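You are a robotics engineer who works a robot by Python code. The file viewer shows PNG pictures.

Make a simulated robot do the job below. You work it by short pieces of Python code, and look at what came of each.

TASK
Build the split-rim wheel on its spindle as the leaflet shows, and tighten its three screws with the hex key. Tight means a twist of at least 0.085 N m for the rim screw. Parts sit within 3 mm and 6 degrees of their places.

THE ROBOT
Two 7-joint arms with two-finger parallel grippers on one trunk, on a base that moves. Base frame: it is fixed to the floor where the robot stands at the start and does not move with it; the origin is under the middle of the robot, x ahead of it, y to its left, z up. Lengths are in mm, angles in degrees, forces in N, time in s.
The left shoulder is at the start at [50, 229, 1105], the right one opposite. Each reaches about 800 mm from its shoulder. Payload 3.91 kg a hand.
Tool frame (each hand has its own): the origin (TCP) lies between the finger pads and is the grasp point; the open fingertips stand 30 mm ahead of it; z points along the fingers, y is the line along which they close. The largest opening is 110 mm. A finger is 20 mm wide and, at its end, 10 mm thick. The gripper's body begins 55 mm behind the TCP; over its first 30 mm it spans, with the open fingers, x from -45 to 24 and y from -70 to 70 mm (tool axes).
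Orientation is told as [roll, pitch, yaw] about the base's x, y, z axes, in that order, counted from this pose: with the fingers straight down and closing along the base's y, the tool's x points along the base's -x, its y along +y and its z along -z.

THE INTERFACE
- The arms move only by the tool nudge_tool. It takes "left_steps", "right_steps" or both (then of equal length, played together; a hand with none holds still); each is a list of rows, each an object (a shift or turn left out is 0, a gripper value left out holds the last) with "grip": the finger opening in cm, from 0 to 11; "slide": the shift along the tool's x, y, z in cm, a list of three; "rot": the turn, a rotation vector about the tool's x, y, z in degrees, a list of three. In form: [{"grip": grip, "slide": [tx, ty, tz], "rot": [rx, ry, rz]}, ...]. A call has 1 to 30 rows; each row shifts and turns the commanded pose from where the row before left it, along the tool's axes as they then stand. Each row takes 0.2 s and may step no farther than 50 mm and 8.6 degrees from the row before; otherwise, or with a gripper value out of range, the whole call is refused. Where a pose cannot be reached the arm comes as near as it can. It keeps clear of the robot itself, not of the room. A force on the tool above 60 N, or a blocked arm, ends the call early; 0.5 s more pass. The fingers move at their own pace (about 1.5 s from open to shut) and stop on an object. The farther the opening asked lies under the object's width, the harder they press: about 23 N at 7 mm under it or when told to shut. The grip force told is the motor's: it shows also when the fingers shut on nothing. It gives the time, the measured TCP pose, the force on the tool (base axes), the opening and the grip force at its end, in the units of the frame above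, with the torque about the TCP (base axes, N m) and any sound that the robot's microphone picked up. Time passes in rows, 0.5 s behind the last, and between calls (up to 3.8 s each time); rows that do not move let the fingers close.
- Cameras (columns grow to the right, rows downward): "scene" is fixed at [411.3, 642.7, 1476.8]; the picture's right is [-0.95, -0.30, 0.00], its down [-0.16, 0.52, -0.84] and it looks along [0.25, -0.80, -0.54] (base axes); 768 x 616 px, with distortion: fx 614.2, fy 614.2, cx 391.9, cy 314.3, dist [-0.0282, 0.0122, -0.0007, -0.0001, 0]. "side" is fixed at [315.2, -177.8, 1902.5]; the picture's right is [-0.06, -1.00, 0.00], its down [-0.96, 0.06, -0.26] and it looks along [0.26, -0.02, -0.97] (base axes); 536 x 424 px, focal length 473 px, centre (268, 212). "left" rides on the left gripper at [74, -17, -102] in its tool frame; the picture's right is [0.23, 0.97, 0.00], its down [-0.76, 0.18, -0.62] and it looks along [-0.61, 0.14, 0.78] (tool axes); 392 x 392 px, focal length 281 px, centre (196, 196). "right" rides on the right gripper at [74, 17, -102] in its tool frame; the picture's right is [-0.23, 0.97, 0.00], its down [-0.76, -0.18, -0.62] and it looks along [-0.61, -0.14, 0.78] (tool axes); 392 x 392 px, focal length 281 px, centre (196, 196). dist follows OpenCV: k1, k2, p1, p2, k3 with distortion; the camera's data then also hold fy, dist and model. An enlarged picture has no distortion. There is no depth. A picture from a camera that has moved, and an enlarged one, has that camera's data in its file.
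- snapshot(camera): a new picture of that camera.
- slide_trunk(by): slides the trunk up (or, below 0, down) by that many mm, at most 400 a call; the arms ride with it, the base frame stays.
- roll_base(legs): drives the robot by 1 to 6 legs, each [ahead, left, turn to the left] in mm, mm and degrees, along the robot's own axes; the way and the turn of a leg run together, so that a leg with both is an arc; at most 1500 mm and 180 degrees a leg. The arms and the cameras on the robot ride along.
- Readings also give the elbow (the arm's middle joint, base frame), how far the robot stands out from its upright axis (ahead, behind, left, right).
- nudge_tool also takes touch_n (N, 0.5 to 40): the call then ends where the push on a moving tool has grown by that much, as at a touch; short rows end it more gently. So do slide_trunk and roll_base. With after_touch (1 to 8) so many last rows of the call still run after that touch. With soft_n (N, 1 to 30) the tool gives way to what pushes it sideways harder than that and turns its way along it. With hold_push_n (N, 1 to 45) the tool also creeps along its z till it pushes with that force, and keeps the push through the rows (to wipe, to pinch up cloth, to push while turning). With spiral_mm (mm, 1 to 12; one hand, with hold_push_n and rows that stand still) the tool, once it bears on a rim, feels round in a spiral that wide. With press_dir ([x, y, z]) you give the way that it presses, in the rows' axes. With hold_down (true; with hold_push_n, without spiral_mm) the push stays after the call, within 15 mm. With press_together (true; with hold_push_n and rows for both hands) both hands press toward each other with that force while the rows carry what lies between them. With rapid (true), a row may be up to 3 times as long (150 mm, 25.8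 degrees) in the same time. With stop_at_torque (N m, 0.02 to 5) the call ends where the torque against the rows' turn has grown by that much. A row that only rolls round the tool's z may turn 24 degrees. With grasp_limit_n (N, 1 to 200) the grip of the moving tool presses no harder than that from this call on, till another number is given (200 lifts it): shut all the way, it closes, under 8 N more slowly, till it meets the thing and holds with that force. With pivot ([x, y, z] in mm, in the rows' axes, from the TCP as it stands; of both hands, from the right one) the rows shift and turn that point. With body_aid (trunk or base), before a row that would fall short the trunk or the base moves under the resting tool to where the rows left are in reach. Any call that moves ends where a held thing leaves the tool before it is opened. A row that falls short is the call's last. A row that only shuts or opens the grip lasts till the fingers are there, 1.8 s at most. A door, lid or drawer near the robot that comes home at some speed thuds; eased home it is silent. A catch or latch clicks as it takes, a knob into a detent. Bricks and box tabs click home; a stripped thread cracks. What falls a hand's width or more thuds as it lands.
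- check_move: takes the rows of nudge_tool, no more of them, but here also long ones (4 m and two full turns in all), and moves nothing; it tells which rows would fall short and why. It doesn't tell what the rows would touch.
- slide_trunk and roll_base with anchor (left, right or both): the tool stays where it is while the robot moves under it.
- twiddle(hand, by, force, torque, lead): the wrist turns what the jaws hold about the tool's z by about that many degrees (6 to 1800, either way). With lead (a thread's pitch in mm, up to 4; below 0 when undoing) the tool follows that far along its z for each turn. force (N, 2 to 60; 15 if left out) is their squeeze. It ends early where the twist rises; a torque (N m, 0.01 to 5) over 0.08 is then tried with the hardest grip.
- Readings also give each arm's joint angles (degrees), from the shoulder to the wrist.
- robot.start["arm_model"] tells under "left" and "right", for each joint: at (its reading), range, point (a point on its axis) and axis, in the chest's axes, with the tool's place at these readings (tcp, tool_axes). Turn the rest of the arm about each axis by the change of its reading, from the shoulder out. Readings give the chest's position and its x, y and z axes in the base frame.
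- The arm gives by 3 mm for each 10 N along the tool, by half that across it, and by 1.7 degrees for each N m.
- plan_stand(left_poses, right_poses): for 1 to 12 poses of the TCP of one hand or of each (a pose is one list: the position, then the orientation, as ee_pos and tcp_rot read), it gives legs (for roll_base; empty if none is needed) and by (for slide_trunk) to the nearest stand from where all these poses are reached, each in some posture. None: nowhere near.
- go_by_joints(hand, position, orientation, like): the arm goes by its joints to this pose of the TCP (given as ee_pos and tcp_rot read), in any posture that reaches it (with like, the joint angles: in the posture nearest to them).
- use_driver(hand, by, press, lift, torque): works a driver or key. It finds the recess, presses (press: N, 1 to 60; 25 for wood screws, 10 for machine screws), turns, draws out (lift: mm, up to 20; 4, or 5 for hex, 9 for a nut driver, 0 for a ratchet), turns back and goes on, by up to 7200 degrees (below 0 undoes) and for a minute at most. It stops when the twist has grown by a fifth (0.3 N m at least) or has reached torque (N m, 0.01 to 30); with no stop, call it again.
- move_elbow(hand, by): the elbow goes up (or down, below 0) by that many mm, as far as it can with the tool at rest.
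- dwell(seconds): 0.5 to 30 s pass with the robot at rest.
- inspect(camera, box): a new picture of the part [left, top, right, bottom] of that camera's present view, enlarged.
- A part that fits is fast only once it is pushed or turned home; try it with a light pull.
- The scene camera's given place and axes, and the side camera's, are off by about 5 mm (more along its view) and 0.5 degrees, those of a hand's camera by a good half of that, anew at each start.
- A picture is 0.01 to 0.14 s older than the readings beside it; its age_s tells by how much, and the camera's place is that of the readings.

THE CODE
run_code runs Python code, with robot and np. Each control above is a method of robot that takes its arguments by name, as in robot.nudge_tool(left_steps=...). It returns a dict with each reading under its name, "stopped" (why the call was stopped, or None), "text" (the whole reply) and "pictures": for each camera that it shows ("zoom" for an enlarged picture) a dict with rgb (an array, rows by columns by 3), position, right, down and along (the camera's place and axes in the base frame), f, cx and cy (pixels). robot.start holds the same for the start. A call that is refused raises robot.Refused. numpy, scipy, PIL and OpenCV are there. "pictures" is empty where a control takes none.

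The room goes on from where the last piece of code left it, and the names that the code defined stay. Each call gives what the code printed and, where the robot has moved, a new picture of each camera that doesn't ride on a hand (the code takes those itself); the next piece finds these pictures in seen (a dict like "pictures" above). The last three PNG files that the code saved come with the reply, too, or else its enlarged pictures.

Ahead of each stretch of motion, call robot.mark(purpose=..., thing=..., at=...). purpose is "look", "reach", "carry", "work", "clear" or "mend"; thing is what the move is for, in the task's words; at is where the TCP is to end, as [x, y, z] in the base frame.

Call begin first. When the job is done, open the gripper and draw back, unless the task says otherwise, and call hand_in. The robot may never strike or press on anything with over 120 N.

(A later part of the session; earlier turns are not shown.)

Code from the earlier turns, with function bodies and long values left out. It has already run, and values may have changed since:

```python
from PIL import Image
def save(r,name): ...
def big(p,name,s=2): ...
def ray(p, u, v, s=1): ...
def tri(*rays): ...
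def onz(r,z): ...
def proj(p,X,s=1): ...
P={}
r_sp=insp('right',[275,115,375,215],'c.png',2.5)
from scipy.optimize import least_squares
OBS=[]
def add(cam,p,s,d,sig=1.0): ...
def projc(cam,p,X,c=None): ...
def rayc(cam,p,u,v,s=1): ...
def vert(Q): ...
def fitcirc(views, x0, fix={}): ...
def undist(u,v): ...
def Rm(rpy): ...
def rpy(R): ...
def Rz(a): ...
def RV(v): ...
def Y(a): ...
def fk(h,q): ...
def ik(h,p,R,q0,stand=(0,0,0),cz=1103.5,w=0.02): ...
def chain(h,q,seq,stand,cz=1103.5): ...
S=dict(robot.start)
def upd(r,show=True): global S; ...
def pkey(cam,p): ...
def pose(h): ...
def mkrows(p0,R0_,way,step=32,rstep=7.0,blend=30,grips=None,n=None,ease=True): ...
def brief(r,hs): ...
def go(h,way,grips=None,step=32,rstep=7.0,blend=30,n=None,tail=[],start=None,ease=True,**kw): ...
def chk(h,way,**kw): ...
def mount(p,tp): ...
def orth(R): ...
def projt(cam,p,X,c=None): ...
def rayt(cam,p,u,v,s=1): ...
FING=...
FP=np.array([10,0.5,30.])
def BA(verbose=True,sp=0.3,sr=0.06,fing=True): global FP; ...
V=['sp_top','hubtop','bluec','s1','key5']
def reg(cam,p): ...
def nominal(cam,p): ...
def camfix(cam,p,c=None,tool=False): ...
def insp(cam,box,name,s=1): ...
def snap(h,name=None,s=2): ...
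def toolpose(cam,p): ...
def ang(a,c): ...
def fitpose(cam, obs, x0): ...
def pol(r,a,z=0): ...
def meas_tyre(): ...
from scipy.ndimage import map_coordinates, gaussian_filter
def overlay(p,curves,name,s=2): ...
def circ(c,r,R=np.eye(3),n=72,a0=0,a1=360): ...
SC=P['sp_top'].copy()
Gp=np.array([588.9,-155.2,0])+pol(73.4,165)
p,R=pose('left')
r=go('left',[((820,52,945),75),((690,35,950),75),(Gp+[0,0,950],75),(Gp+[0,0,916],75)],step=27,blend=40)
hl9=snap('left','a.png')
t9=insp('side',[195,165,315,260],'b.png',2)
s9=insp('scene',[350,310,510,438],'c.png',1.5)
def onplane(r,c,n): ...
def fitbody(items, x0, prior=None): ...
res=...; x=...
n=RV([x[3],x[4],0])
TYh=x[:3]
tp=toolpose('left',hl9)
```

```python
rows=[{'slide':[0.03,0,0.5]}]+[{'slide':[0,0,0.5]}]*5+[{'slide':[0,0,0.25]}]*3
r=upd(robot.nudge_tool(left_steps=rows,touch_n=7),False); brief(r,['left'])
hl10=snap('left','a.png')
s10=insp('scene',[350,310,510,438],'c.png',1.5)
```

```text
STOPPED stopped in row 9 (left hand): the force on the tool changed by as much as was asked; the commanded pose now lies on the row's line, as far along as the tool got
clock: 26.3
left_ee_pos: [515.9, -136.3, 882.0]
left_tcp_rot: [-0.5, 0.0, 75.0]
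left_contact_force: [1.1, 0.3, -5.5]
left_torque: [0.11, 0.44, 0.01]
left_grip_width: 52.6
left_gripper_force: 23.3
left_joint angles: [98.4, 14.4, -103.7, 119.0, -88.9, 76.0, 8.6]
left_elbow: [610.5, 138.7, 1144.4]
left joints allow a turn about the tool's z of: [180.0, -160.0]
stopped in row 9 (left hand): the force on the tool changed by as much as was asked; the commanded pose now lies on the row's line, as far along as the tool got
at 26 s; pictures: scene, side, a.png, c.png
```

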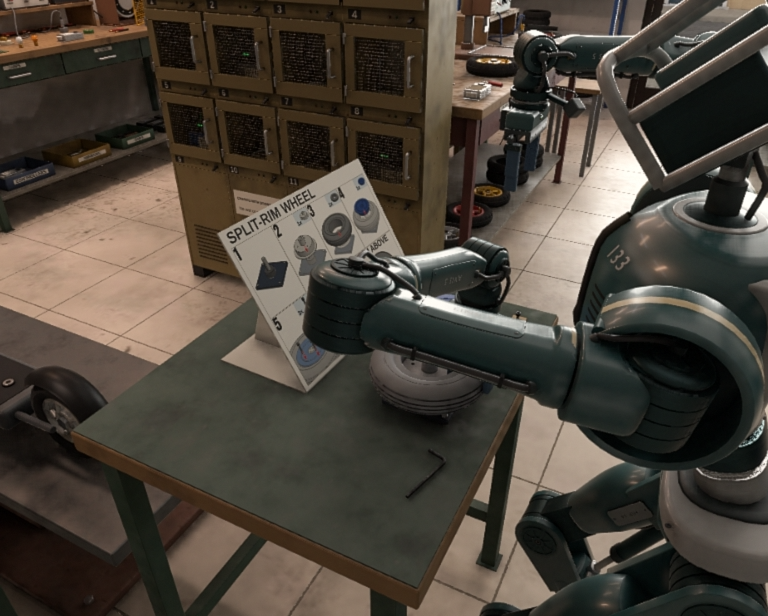

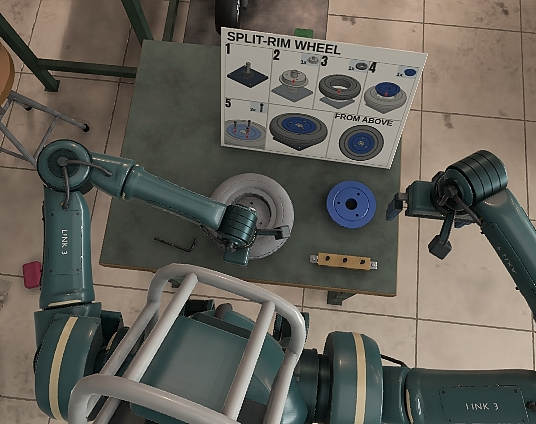

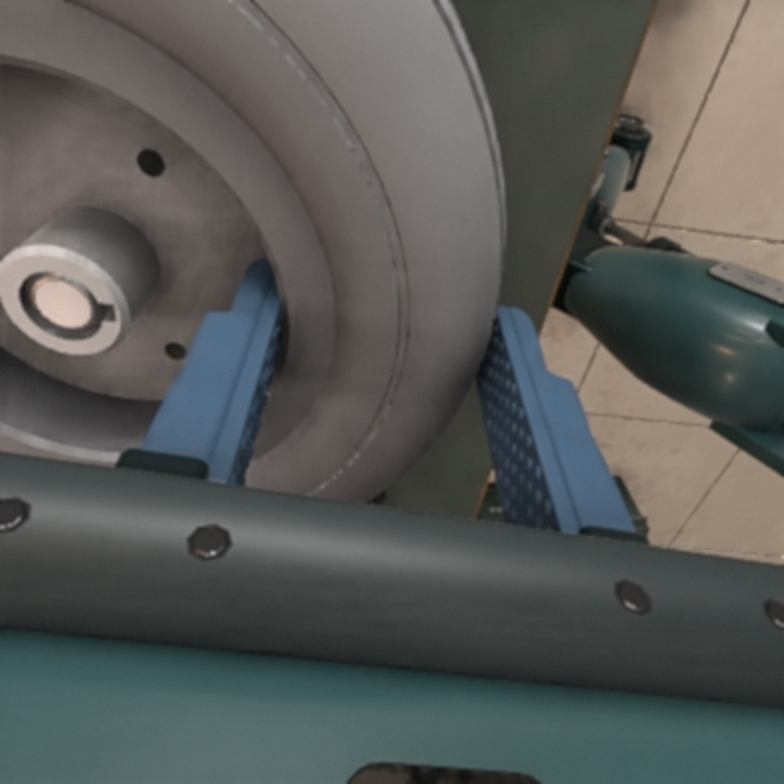

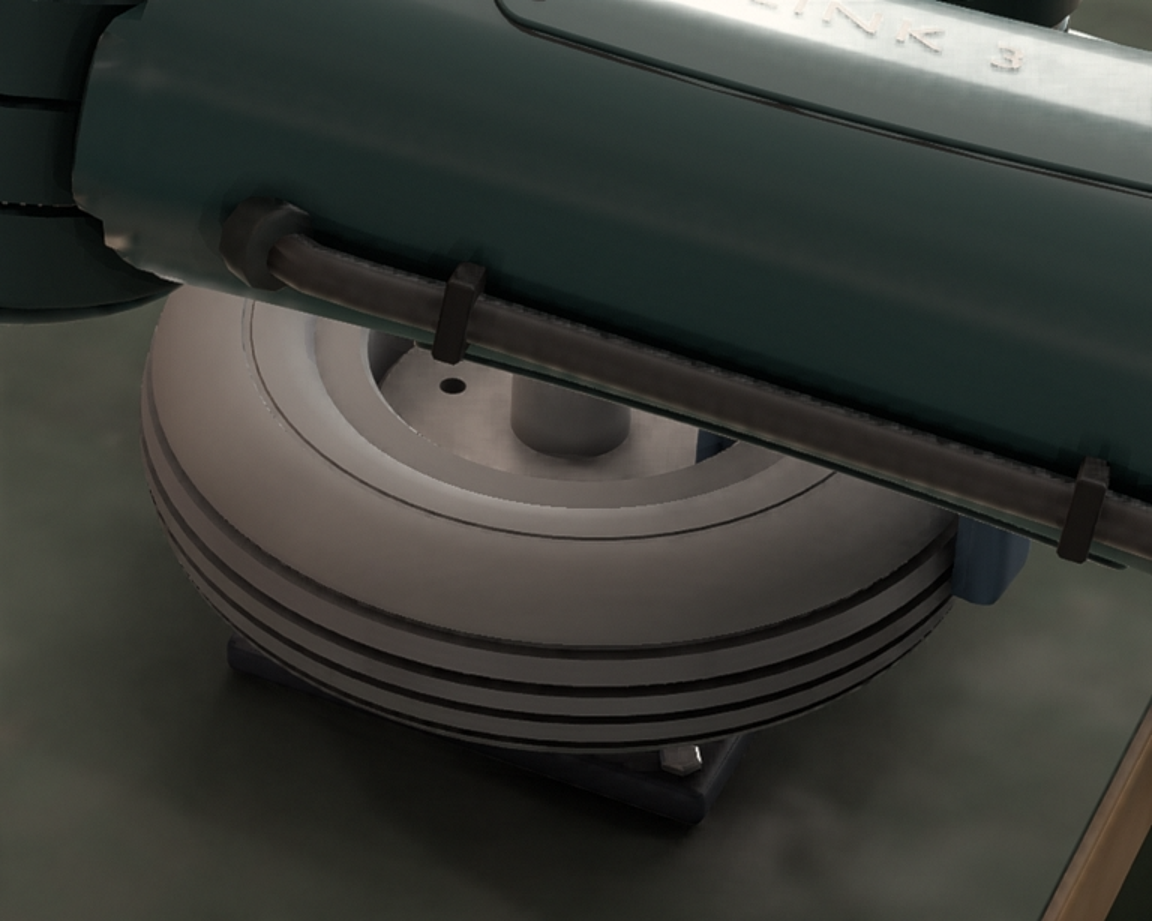

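```python
bc=(P['blueh1']+P['blueh2']+P['blueh3'])/3
print(bc,P['bluec'],[ang(P[k],bc) for k in('blueh1','blueh2','blueh3')],P['s1'],P['s2'],P['s3'])
GB=np.array([bc[0],bc[1],0])+pol(34.2,-10); GW=np.array([588.9,-155.2,0])+pol(34.2,20)
chk('right',[(GB+[0,0,900],-100)])
chk('right',[(GB+[0,0,900],-100),(GB+[0,0,845],-100),(GB+[0,0,940],-100),(GW+[0,0,940],-70),(GW+[0,0,900],-70)],step=45,rstep=12,blend=0)
stn=(216.6,-82.2,-10)
for q0 in ([95,55,100,105,85,80,0],):
    q,e,el=ik('right',GB+[0,0,900],Y(-100),np.array(q0,float),stn,1106.5); print(q,e,el)
    chain('right',q,[('blue',GB+[0,0,845],-100),('blue on',GW+[0,0,900],-70),('s3',(472,-405,860),-100),('s1',(485,-325,860),-100),('hole',(620,-160,905),-70),('drv',(580,-127,960),-70)],stn,1106.5)
```

```text
[ 610.63 -394.69  822.54] [ 610.5  -394.64  822.53] [np.float64(80.39292414157019), np.float64(-39.708045999801556), np.float64(-159.55657875156712)] [ 484.22 -325.26  834.64] [ 477.58 -364.67  834.64] [ 470.89 -404.26  834.64]
15 every row is in reach
19 right hand would fall short: row 14, 15, 16, 17, 18, 19 (row 14: joint 1, 2 at its end (1 is at the shoulder); short by 5.0 mm and 0.0 degrees; another posture of the arm reaches the last pose; with body_aid the robot looks for a place from which the rows are in reach)
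[126.18 -22.   146.   119.82  96.43  45.14 171.  ] 129.162710785569 [ 485.88 -254.85 1265.3 ]
right blue [118. -22. 146. 115. 101.  44. 171.] 115.4 [ 506. -258. 1228.]
right blue on [121. -22. 146. 102.  77.  70. 171.] 266.3 [ 499. -257. 1243.]
right s3 [129. -22. 146. 137.  91.  43. 171.] 38.8 [ 478. -254. 1277.]
right s1 [129. -22. 146. 138.  91.  50. 171.] 104.4 [ 478. -253. 1277.]
right hole [123. -22. 146. 103.  76.  69. 171.] 253.0 [ 495. -256. 1251.]
right drv [138. -22. 146. 117.  68.  72. 171.] 283.6 [ 450. -249. 1311.]
at 26 s; pictures: scene, side
```

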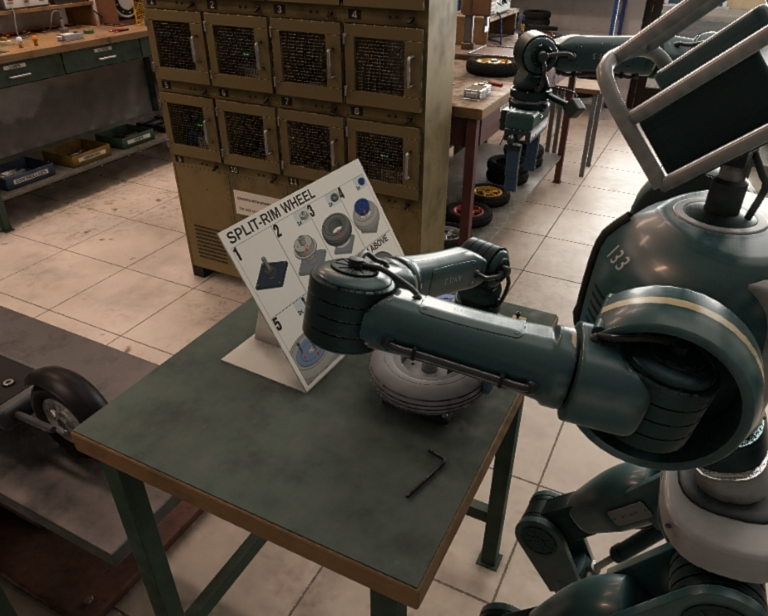

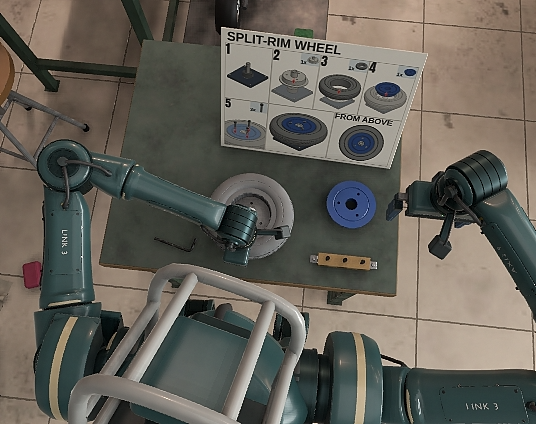

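```python
q,e,el=ik('right',GB+[0,0,905],Y(-100),np.array([95,55,-100,105,-85,80,0.]),stn,1106.5); print(q,e,el); qB=q
chain('right',q,[('blue',GB+[0,0,845],-100),('blue on',GW+[0,0,900],-70),('s3',(472,-405,860),-100),('s1',(485,-325,860),-100),('hole',(620,-160,905),-70),('drv',(580,-127,960),-70)],stn,1106.5)
# joint-space line from now to there
q0=np.array(S['right_joint angles']); C=np.array(S['chest axes']).T
for s in np.linspace(0,1,7):
    a,B,pts=fk('right',q0+(qB-q0)*s); print(np.round(C@a+S['chest position']),np.round(rpy(C@B)),np.round(C@pts[3]+S['chest position']))
```

```text
[  96.14   49.38 -100.29   98.96  -86.91   83.84  -40.95] 0.005462268435684586 [ 400.01 -573.04 1126.12]
right blue [  90.   48. -103.   97.  -92.   77.  -41.] 0.0 [ 405. -570. 1103.]
right blue on [ 94.  14. -97.  98. -87.  83. -37.] 0.0 [ 517. -423. 1125.]
right s3 [  93.   75. -107.  136.  -99.   80.  -28.] 0.0 [ 273. -623. 1106.]
right s1 [  91.   57. -105.  136. -100.   80.  -10.] 0.0 [ 364. -595. 1105.]
right hole [ 94.  17. -96. 100. -87.  84. -37.] 0.0 [ 511. -439. 1123.]
right drv [ 99.  13. -91. 105. -81.  89. -29.] 0.0 [ 515. -420. 1154.]
[ 505. -466. 1111.] [  0.   0. -10.] [ 224. -573. 1281.]
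[ 489. -536. 1079.] [  9.   1. -40.] [ 177. -600. 1222.]
[ 494. -558. 1021.] [ 15.  10. -61.] [ 171. -619. 1153.]
[ 525. -534.  962.] [ 12.  20. -75.] [ 205. -626. 1095.]
[ 569. -481.  922.] [  5.  22. -86.] [ 268. -622. 1067.]
[ 610. -427.  904.] [ -1.  15. -93.] [ 340. -604. 1078.]
[ 644. -401.  904.] [  -0.   -0. -100.] [ 400. -573. 1125.]
at 26 s; pictures: none, as the robot has not moved
```

```python
p,R=pose('left')
robot.mark(purpose='clear',thing='tyre',at=[630,115,955])
r=upd(robot.nudge_tool(left_steps=[{'grip':6.6}]),False); brief(r,['left'])
rowsL=mkrows(*pose('left'),[(p+[0,0,72],75),((630,115,955),66)],step=36,blend=28,grips=[(0.4,30)])
rowsR=[{'grip':5.8}]+[{}]*(len(rowsL)-1)
r=upd(robot.nudge_tool(left_steps=rowsL,right_steps=rowsR),False); brief(r,['left','right'])
t11=insp('side',[195,170,315,265],'b.png',2)
s11=insp('scene',[350,310,510,438],'c.png',1.5)
```

```text
clock: 26.9
left_ee_pos: [517.9, -139.2, 883.4]
left_tcp_rot: [-0.4, 0.0, 75.0]
left_contact_force: [-0.7, -0.7, -0.9]
left_mean force: [0.46, 0.22, -1.49]
left_torque: [0.04, 0.01, 0.03]
left_grip_width: 66.5
left_gripper_force: 0.0
left_joint angles: [98.3, 14.2, -103.6, 118.6, -88.8, 76.1, 8.4]
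left_elbow: [612.3, 137.7, 1145.4]
left joints allow a turn about the tool's z of: [180.0, -160.0]
clock: 29.8
left_ee_pos: [630.1, 118.6, 956.5]
left_tcp_rot: [0.2, 0.2, 66.4]
left_contact_force: [0.5, 0.1, -0.6]
left_torque: [0.0, 0.0, 0.01]
left_grip_width: 30.7
left_gripper_force: 0.0
left_joint angles: [104.8, 66.5, -99.3, 122.5, -82.5, 90.5, -48.0]
left_elbow: [487.9, 384.8, 1141.0]
right_ee_pos: [504.3, -466.6, 1111.2]
right_tcp_rot: [-0.1, 0.0, -10.0]
right_contact_force: [0.8, 0.1, 0.0]
right_torque: [-0.01, 0.0, 0.0]
right_grip_width: 57.6
right_gripper_force: 0.1
right_joint angles: [-8.0, 123.6, 27.4, 112.7, -52.8, 91.3, -146.2]
right_elbow: [221.8, -574.1, 1281.2]
left joints allow a turn about the tool's z of: [120.0, -220.0]
right joints allow a turn about the tool's z of: [330.0, -30.0]
at 30 s; pictures: scene, side, b.png, c.png
```

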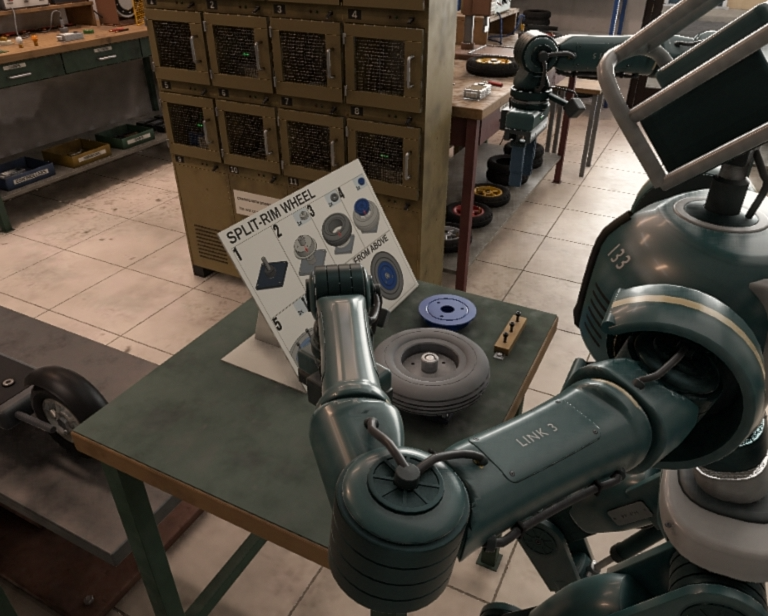

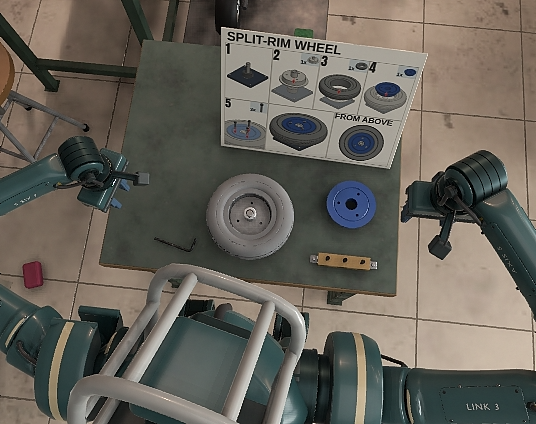

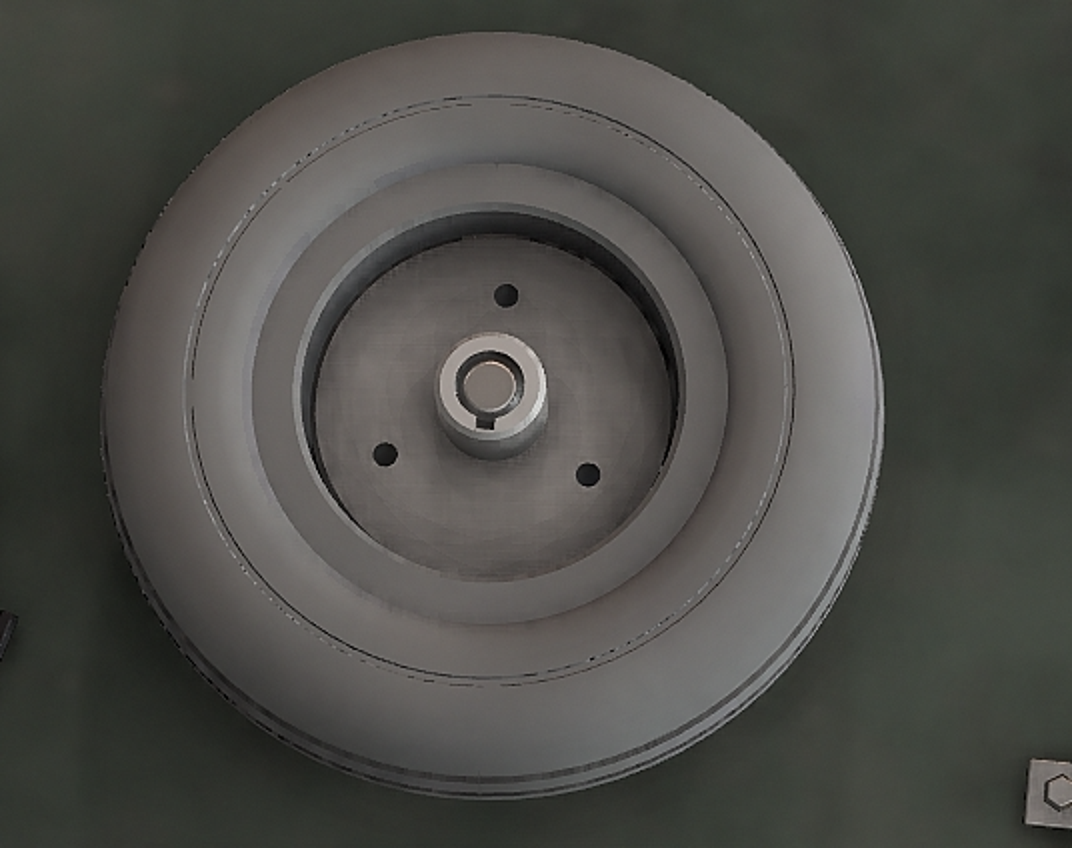

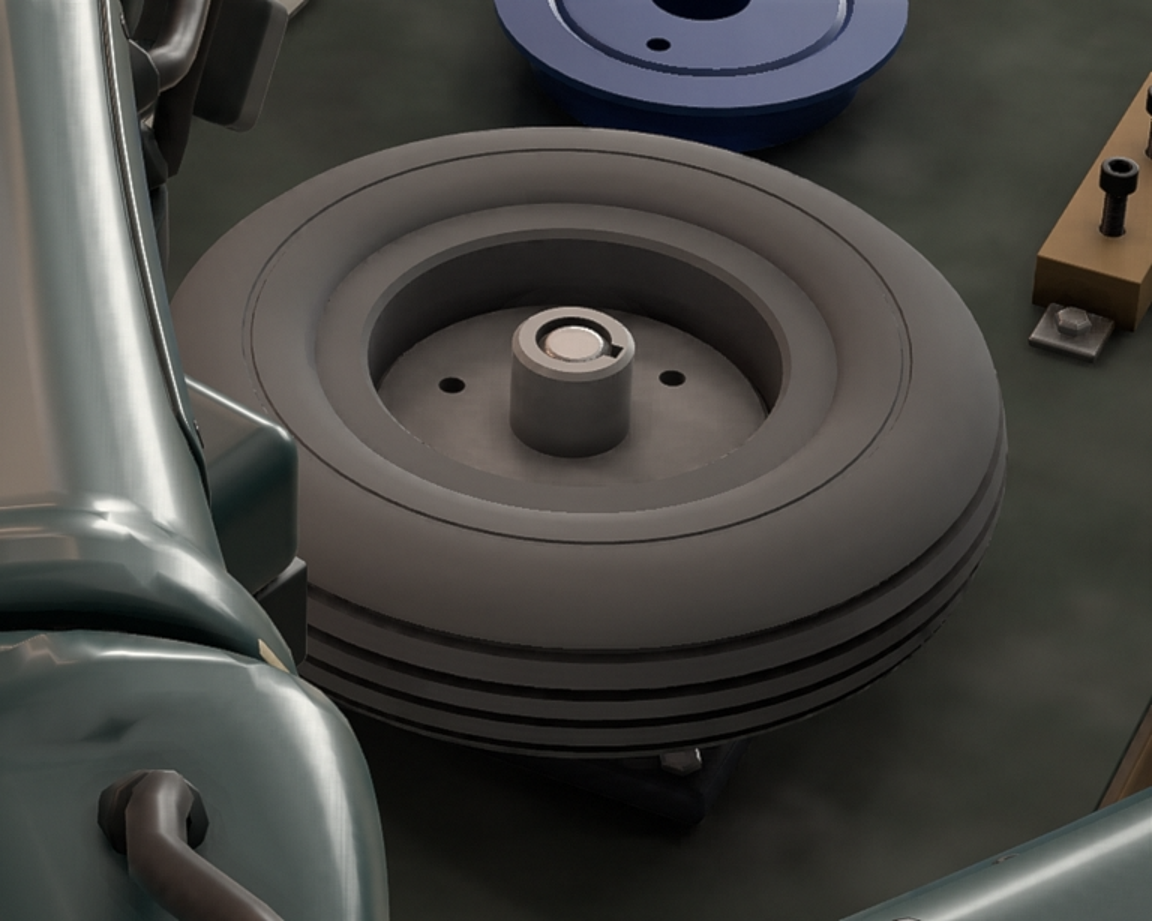

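```python
def edgepts(cam,p,c,r,w=1.2,sign=0,n=72,a0=0,a1=360,R=np.eye(3),sig=1.0,tool=False,chan=None):
    g=p['rgb'].astype(float); g=g.mean(2) if chan is None else g@np.array(chan,float)
    g=gaussian_filter(g,sig); out=[]; pj=projt if tool else projc
    for a in np.radians(np.linspace(a0,a1,n,endpoint=False)):
        rr=np.linspace(r-w,r+w,61); X=np.array(c,float)+(R@np.array([rr*np.cos(a),rr*np.sin(a),0*rr])).T
        uv=pj(cam,p,X)
        if uv.min()<2 or uv[:,0].max()>g.shape[1]-2 or uv[:,1].max()>g.shape[0]-2: continue
        v=map_coordinates(g,[uv[:,1]-.5,uv[:,0]-.5],order=3,prefilter=False); d=np.gradient(v)
        d=np.abs(d) if sign==0 else d*sign
        k=int(np.argmax(d))
        if k<2 or k>58: continue
        m=d>0.6*d[k]; lo=k;hi=k
        while lo>0 and m[lo-1]: lo-=1
        while hi<60 and m[hi+1]: hi+=1
        ww=d[lo:hi+1]-0.6*d[k]; kk=(np.arange(lo,hi+1)*ww).sum()/max(ww.sum(),1e-9)
        out.append([np.interp(kk,np.arange(61),uv[:,0]),np.interp(kk,np.arange(61),uv[:,1])])
    return np.array(out)
def efit(cam,p,c,r,w=1.2,sign=0,it=2,fixr=False,tool=False,**kw):
    c=np.array(c,float); rf=rayt if tool else rayc
    for _ in range(it):
        uv=edgepts(cam,p,c,r,w,sign,tool=tool,**kw)
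        X=np.array([onz(rf(cam,p,u-.5,v-.5),c[2]) for u,v in uv])
        f=lambda x: np.hypot(X[:,0]-x[0],X[:,1]-x[1])-(r if fixr else x[2])
        s=least_squares(f,[c[0],c[1],r],loss='cauchy',f_scale=0.08); c=np.array([s.x[0],s.x[1],c[2]]); r=r if fixr else s.x[2]
    efit.uv=uv
    return c,r,float(np.median(np.abs(s.fun)))
def eray(cam,p,c):
    o,R=camfix(cam,p); d=c-o; return o,d/np.linalg.norm(d)
t12=insp('side',[205,180,295,251],'a.png',2); s12=insp('scene',[370,315,490,411],'b.png',1.5)
W0=np.array([588.85,-155.25,0])
HH=[]
for a in(-9.5,110.5,230.5):
    c=W0+pol(30.1,a,851.7); e1=efit('side',t12,c,3.15,sign=1); print(a,e1); HH.append(e1[0])
    if a!=110.5:
        e2=efit('scene',s12,c,3.15,sign=1); print('  ',e2,tri(eray('side',t12,e1[0]),eray('scene',s12,e2[0])))
hm=np.mean(HH,0); print(hm,[ang(h,hm) for h in HH])
e1=efit('side',t12,W0+[0,0,875],8.75,sign=1,w=0.8); e2=efit('scene',s12,W0+[0,0,875],8.75,sign=1,w=0.8); print(e1,e2,tri(eray('side',t12,e1[0]),eray('scene',s12,e2[0])))
x,res=fitbody([('side',t11,2,49.05,19.8,[(490,202),(686,385),(292,390),(490,581)]),
 ('side',t11,2,59.6,20,[(495,164),(728,385),(252,390),(490,624)]),
 ('scene',s11,1.5,49.05,19.8,[(580,228),(791,360),(361,350),(585,487)]),
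 ('scene',s11,1.5,59.6,20,[(575,202),(835,360),(316,350),(590,512)])],[589,-155,851,0,0]); print(x,res); TYon=x
```

```text
-9.5 (array([ 619.  , -159.98,  851.7 ]), np.float64(3.1231510730881022), 0.022030975833056354)
   (array([ 619.03, -160.91,  851.7 ]), np.float64(3.0711549383465515), 0.00820692349893104) (array([ 618.79, -159.99,  852.42]), [0.00023028400746471733, 0.00023028400728594583])
110.5 (array([ 578.78, -126.95,  851.7 ]), np.float64(3.1263134841767917), 0.012428561958491846)
230.5 (array([ 570.29, -178.28,  851.7 ]), np.float64(3.131516725620475), 0.01345797835108442)
   (array([ 570.31, -179.22,  851.7 ]), np.float64(3.070922018838469), 0.01994223766369596) (array([ 570.12, -178.28,  852.41]), [0.007254122990922023, 0.00725412299090693])
[ 589.36 -155.07  851.7 ] [np.float64(-9.404317350714406), np.float64(110.61386532810315), np.float64(-129.40181944497866)]
(array([ 589.37, -155.06,  875.  ]), np.float64(8.761307459773239), 0.023668365887488996) (array([ 589.39, -156.15,  875.  ]), np.float64(8.779666011587265), 0.03478034993834456) (array([ 589.15, -155.08,  875.81]), [0.0011953396351260734, 0.0011953396351202482])
[ 588.6  -154.94  852.93    0.09   -0.43] [ 0.22  0.27  0.51 -0.13 -0.28  0.26 -0.03  0.21  0.06  0.21  0.15  0.84
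  0.01 -0.29 -0.08 -0.77  0.   -0.02]
at 30 s; pictures: a.png, b.png
```

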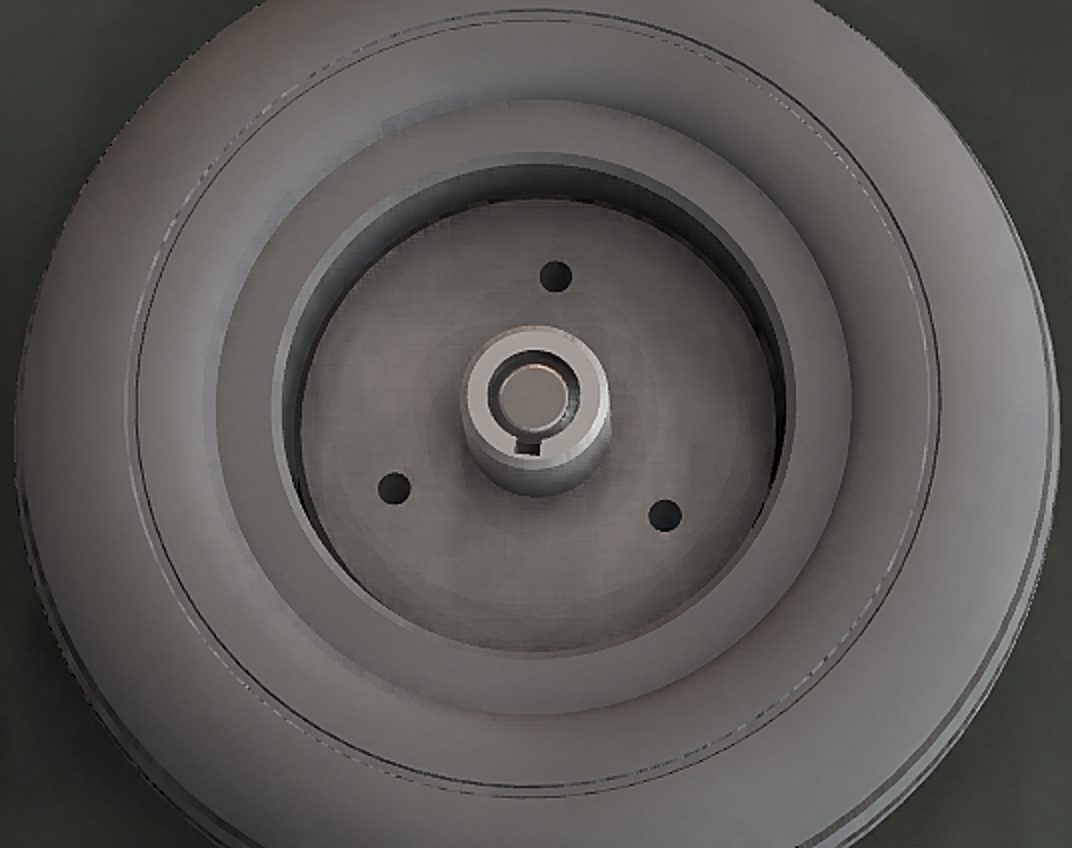

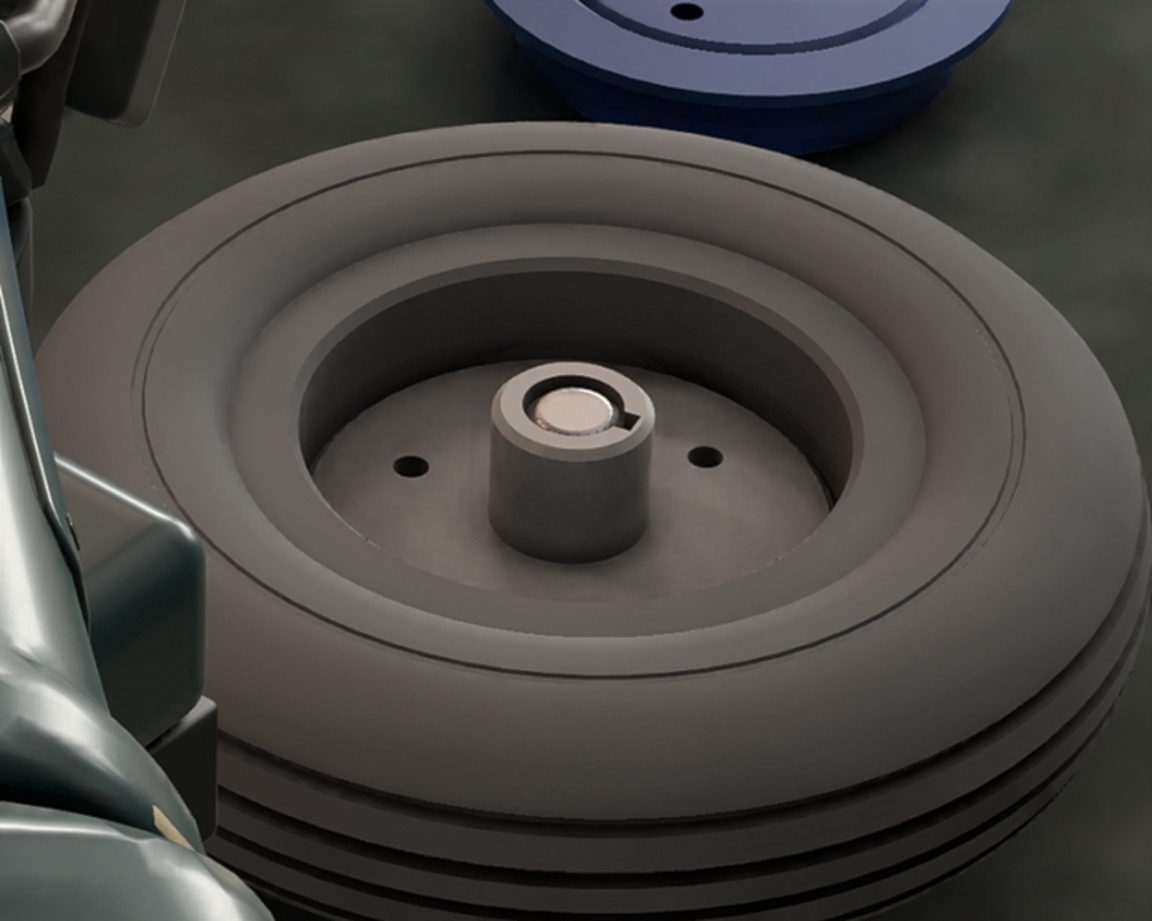

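```python
W0=np.array([589.15,-155.08,0]); HA=[-9.4,110.6,230.6]
robot.mark(purpose='reach',thing='blue rim half',at=[float(GB[0]),float(GB[1]),845])
q,e,el=ik('right',GB+[0,0,920],Y(-100),qB,stn,1106.5)
r=upd(robot.go_by_joints(hand='right',position=[float(GB[0]),float(GB[1]),920],orientation=[0,0,-100],like=[float(a) for a in q]),False); brief(r,['right'])
hr2=snap('right','a.png')
print({k:np.round(projc('right',hr2,v)).tolist() for k,v in P.items() if k[:4] in('blue','blk1','blk2') or k in('s1','s2','s3')})
g=S['right_grip_width']
for sy in(-1,1): print([projt('right',hr2,[sx*9.74,sy*(g/2+.8),30]) for sx in(1,-1)])
```

```text
clock: 33.8
right_ee_pos: [643.3, -401.7, 919.9]
right_tcp_rot: [0.1, 0.0, -100.2]
right_contact_force: [0.0, 0.5, 0.5]
right_torque: [-0.03, -0.01, 0.01]
right_grip_width: 57.6
right_gripper_force: 0.0
right_joint angles: [97.1, 49.4, -98.6, 98.9, -86.0, 86.1, -40.8]
right_elbow: [399.4, -573.7, 1131.4]
{'bluec': [150.0, 112.0], 'blueh1': [135.0, 70.0], 'blueh2': [189.0, 123.0], 'blueh3': [125.0, 138.0], 's1': [-66.0, 100.0], 's2': [-24.0, 151.0], 's3': [10.0, 191.0], 'blk1': [-51.0, 57.0], 'blk2': [-84.0, 67.0]}
[array([135.09, 144.42]), array([147.28, 173.83])]
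[array([245.72, 120.34]), array([250.02, 153.22])]
at 34 s; pictures: scene, side, a.png
```

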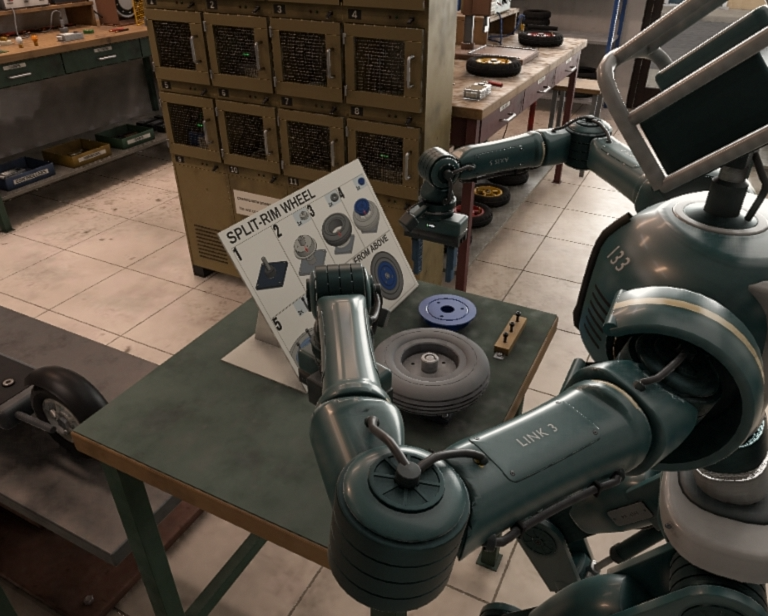

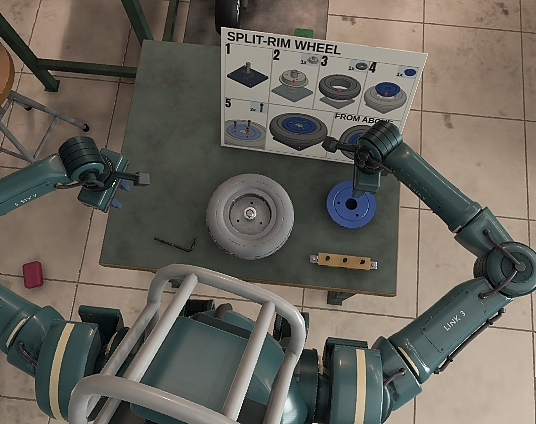

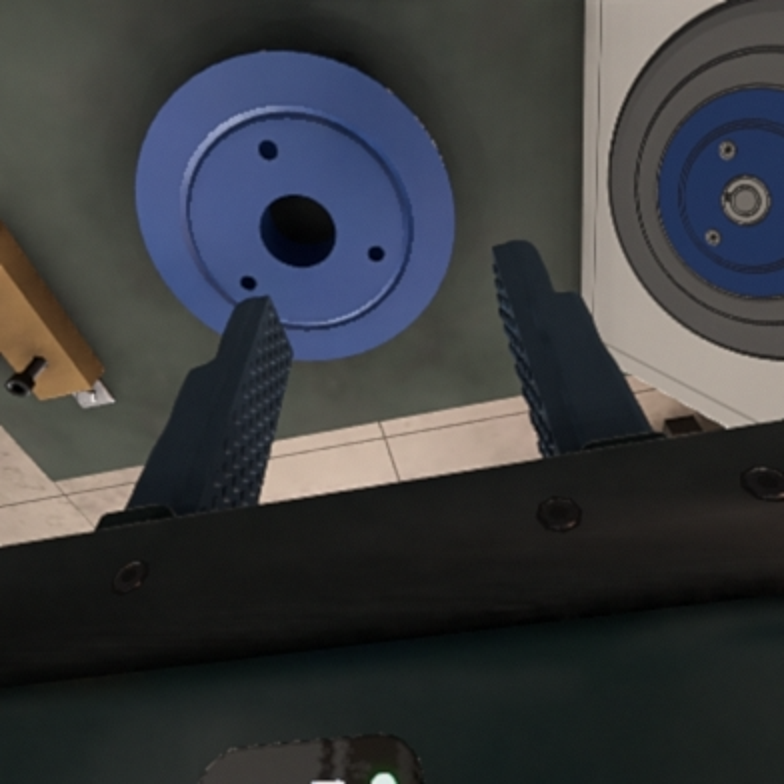

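```python
r2_blue=insp('right',[105,55,205,155],'a.png',2.5)
fr_a=insp('right',[105,135,165,195],'b.png',2)
fr_b=insp('right',[225,105,285,165],'c.png',2)
r2_s=insp('right',[0,160,60,220],'d.png',2)
im=np.hstack([np.array(Image.open(n)) for n in('b.png','c.png')]); Image.fromarray(im).save('b.png')
import os; os.remove('c.png')
```

```text
at 34 s; pictures: a.png, d.png, b.png
```

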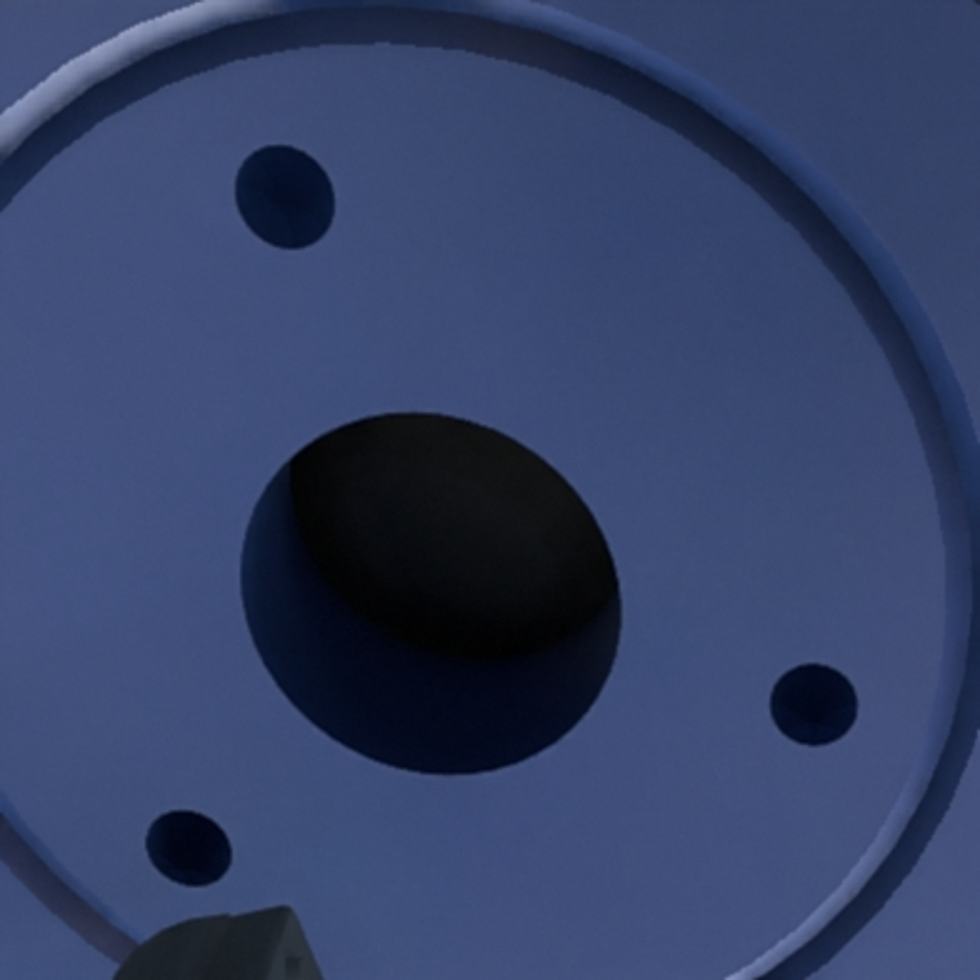

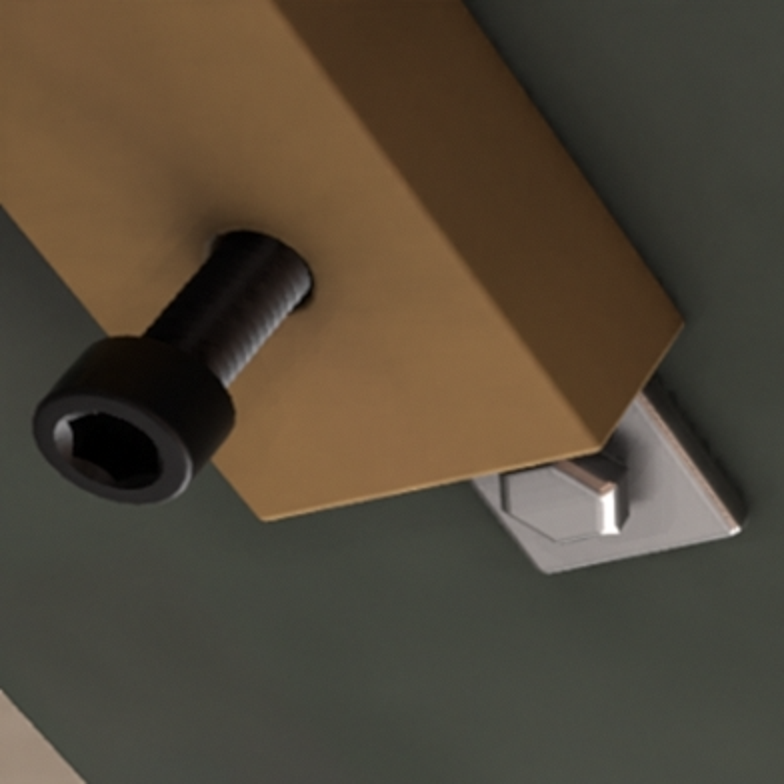

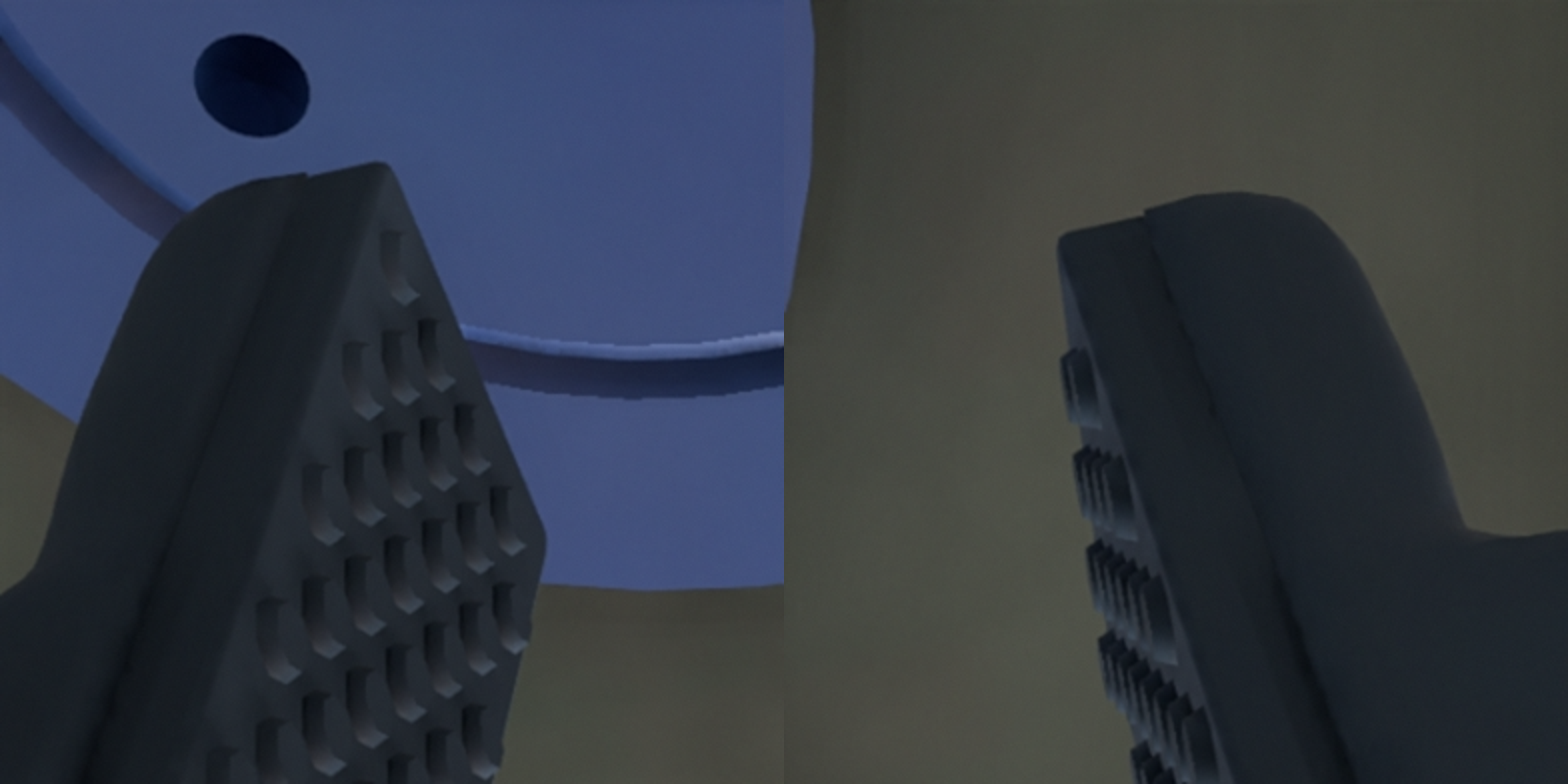

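```python
d={}
for k in('blueh1','blueh2','blueh3','bluec'):
    c,rr,e=efit('right',r2_blue,P[k]+[0,0,0],14.3 if k=='bluec' else 3.32,w=2.0,sign=1,it=3); uv=projc('right',r2_blue,c); d[k]=tuple(uv*2.5-.5); print(k,c,rr,e,d[k])
add('right',r2_blue,2.5,d,0.6)
add('right',r2_s,2,{'blk3':(264,520),'blk4':(603,445),'s3':(114,450)},2.0)
FING+=[('right',fr_a,57.6,1,-1,388,158),('right',fr_a,57.6,-1,-1,549,538),('right',fr_b,57.6,1,1,272,235),('right',r_sp,110.1,-1,1,240*.8,305*.8)]
BA(V+['s2','s3'],sp=0.8,sr=0.07)
for cam,p,g,sx,sy,u,v in FING: print(cam,projt(cam,p,[sx*FP[0],sy*(g/2+FP[1]),FP[2]])-np.array([u+.5,v+.5])/2)
tp=toolpose('right',hr2); print(tp[0],rpy(tp[1]),tp[1].T@(P['bluec']-tp[0]))
def wheel():
    e1=efit('side',t12,W0+[0,0,875.8],8.75,sign=1,w=1.2); e2=efit('scene',s12,W0+[0,0,875.8],8.75,sign=1,w=1.2); c=tri(eray('side',t12,e1[0]),eray('scene',s12,e2[0]))[0]
    H=[efit('side',t12,W0+pol(30.1,a,c[2]-23.4),3.15,sign=1)[0] for a in HA]; hm=np.mean(H,0); print(c,hm,[ang(h,hm) for h in H]); return c
WC=wheel()
```

```text
blueh1 [ 615.44 -365.33  822.55] 3.548596813422034 0.6816834282134043 (np.float64(294.2149929891197), np.float64(157.2193304582093))
blueh2 [ 631.61 -416.7   822.54] 3.4306511766449366 0.007740446987482219 (np.float64(813.3914863185856), np.float64(704.8189123952707))
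blueh3 [ 581.65 -406.7   822.53] 4.050785610296571 0.8627977692175168 (np.float64(200.5744243920871), np.float64(828.4952625542087))
bluec [ 609.07 -395.93  822.53] 15.897639837761005 0.7248871017318308 (np.float64(431.6073794547233), np.float64(581.5739445165531))
cost 67.8 297 FP [ 9.7   0.73 29.98]
scene [-3.81 -2.89  1.52  0.39  0.6  -0.2 ] [1.82 1.87 1.82 0.1  0.09 0.09]
side [ 0.86  0.08  6.76  0.1  -0.03 -0.08] [2.57 2.96 1.47 0.15 0.13 0.07]
left [ 0.05 -2.48 -1.26  0.    0.25  0.33] [0.31 0.42 0.64 0.11 0.1  0.07]
right [ 1.49  0.81 -0.47 -0.09  0.05  0.26] [0.34 0.48 0.78 0.13 0.11 0.09]
bluec [ 609.94 -394.2   822.16] [0.54 0.53 1.05]
hubtop [705.29  39.27 845.48] [0.63 0.59 1.01]
key5 [542.25  31.38 803.81] [0.56 0.57 1.06]
s1 [ 483.92 -324.89  834.69] [0.51 0.49 1.01]
s2 [ 477.25 -364.24  834.69] [0.53 0.51 1.01]
s3 [ 470.53 -403.91  834.7 ] [0.56 0.55 1.01]
sp_top [ 588.74 -154.87  874.98] [0.46 0.43 0.99]
left [ 339.7   20.6 1255.3] [ 0.19 -0.1  -0.26 -0.01 -0.01  0.04]
left [ 555.9 -119.8 1253.9] [-0.26 -0.2  -0.31  0.01  0.01 -0.01]
left [ 584.6 -232.1 1044.4] [-0.45 -0.19  0.08  0.   -0.01 -0.02]
left [ 656.9  -15.1 1016.7] [ 0.7  -0.26  0.29  0.01  0.02  0.  ]
right [ 275.4 -310.6 1212.3] [ 0.12  2.03 -0.64 -0.07  0.02 -0.02]
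right [ 432.5 -435.5 1213.7] [-0.11  0.31  0.36 -0.01 -0.02  0.02]
right [ 672.8 -330.5 1022.3] [-0.55 -0.49  0.62  0.05 -0.02  0.03]
res right blueh1 [-0.6   3.88]
res right blueh2 [ 1.26 -6.3 ]
left [-0.12  0.86]
left [-0.09 -0.77]
left [ 0.58 -0.34]
left [-0.06  1.61]
left [-1.07  0.13]
left [ 0.07 -0.56]
left [ 0.54 -0.4 ]
right [ 0.45 -0.04]
right [0.07 1.47]
right [-0.26 -0.93]
right [ 0.46 -1.96]
[ 642.64 -400.8   919.3 ] [   0.08   -0.01 -100.24] [  0.71 -33.49  97.1 ]
[ 588.97 -154.91  875.64] [ 588.93 -154.88  852.24] [np.float64(-9.428855977554315), np.float64(110.57226554554991), np.float64(-129.4205432769187)]
at 34 s; pictures: none, as the robot has not moved
```

```python
OBS[:]=[o for o in OBS if o[1] is not r2_blue]
d={}
for k,uv0 in {'blueh1':(285,196),'blueh2':(814,704),'blueh3':(188,848),'bluec':(431,597)}.items():
    c0=onz(rayc('right',r2_blue,*uv0,2.5),P[k][2])
    c,rr,e=efit('right',r2_blue,c0,14.5 if k=='bluec' else 3.4,w=1.0,sign=1,it=2); uv=projc('right',r2_blue,c); d[k]=tuple(uv*2.5-.5); print(k,c,rr,e,np.array(d[k]))
add('right',r2_blue,2.5,d,0.6)
BA(V+['s2','s3'],sp=0.8,sr=0.07)
tp=toolpose('right',hr2); print(tp[0],rpy(tp[1]),tp[1].T@(P['bluec']-tp[0]))
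WC=wheel()
```

```text
blueh1 [ 614.1  -365.94  821.99] 3.413557284323724 0.006389917550461588 [284.61 197.27]
blueh2 [ 632.08 -414.69  822.29] 3.3880604416627174 0.007337325301887132 [813.39 704.81]
blueh3 [ 580.82 -405.89  822.01] 3.377168668372136 0.00821812849983461 [188.48 848.37]
bluec [ 609.03 -395.49  822.16] 14.302165136587272 0.011196738375758741 [431.35 601.07]
cost 18.9 297 FP [ 9.76  0.91 30.  ]
scene [-2.68 -2.17  1.25  0.48  0.56 -0.08] [1.77 1.82 1.76 0.09 0.09 0.09]
side [ 0.27  1.92  5.99  0.19  0.02 -0.05] [2.54 2.95 1.44 0.15 0.13 0.07]
left [ 0.21 -2.49 -1.87 -0.02  0.2   0.34] [0.31 0.42 0.65 0.11 0.1  0.07]
right [ 1.67  0.26 -1.42 -0.34  0.    0.17] [0.33 0.47 0.79 0.12 0.11 0.09]
bluec [ 609.84 -394.76  823.06] [0.52 0.52 1.05]
hubtop [705.23  38.77 846.15] [0.61 0.59 1.01]
key5 [542.26  30.99 804.19] [0.54 0.57 1.05]
s1 [ 483.61 -325.28  835.17] [0.49 0.48 1.02]
s2 [ 476.93 -364.64  835.18] [0.51 0.51 1.02]
s3 [ 470.18 -404.17  835.2 ] [0.53 0.53 1.02]
sp_top [ 588.56 -155.29  875.54] [0.45 0.44 1.  ]
left [ 339.7   20.6 1255.3] [ 0.12 -0.12 -0.2  -0.01 -0.01  0.04]
left [ 555.9 -119.8 1253.9] [-0.47 -0.1  -0.47  0.01  0.01 -0.02]
left [ 584.6 -232.1 1044.4] [-0.3  -0.24 -0.12  0.01 -0.01 -0.01]
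left [ 656.9  -15.1 1016.7] [ 0.44 -0.28  0.19  0.01  0.01  0.  ]
right [ 275.4 -310.6 1212.3] [ 0.1   1.02 -0.39 -0.05 -0.01  0.03]
right [ 432.5 -435.5 1213.7] [-0.23 -0.1   0.1   0.01 -0.02  0.  ]
right [ 672.8 -330.5 1022.3] [-0.04 -1.19 -0.01  0.03  0.02 -0.02]
[ 643.54 -400.2   919.4 ] [   0.08   -0.03 -100.17] [ -0.54 -34.26  96.29]
[ 588.71 -155.3   876.26] [ 588.73 -155.29  852.86] [np.float64(-9.46140730855118), np.float64(110.5539992009683), np.float64(-129.46528888073922)]
at 34 s; pictures: none, as the robot has not moved
```

```python
B=P['bluec'].copy(); GB=np.array([B[0],B[1],0])+pol(34.2,-10)
r=go('right',[(GB+[0,0,B[2]+50],-100),(GB+[0,0,B[2]+23],-100)],start=tp,step=20,blend=10)
hr3=snap('right','a.png')
r3=insp('right',[50,60,230,240],'b.png',2.5)
```

```text
clock: 35.3
right_ee_pos: [644.4, -401.4, 846.1]
right_tcp_rot: [0.2, 0.0, -100.0]
right_contact_force: [-0.1, 0.0, -0.7]
right_torque: [-0.02, -0.02, 0.03]
right_grip_width: 57.6
right_gripper_force: 0.0
right_joint angles: [89.4, 48.5, -102.2, 97.4, -92.1, 77.5, -40.7]
right_elbow: [403.1, -571.0, 1100.7]
right joints allow a turn about the tool's z of: [210.0, -130.0]
at 35 s; pictures: scene, side, a.png, b.png
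```

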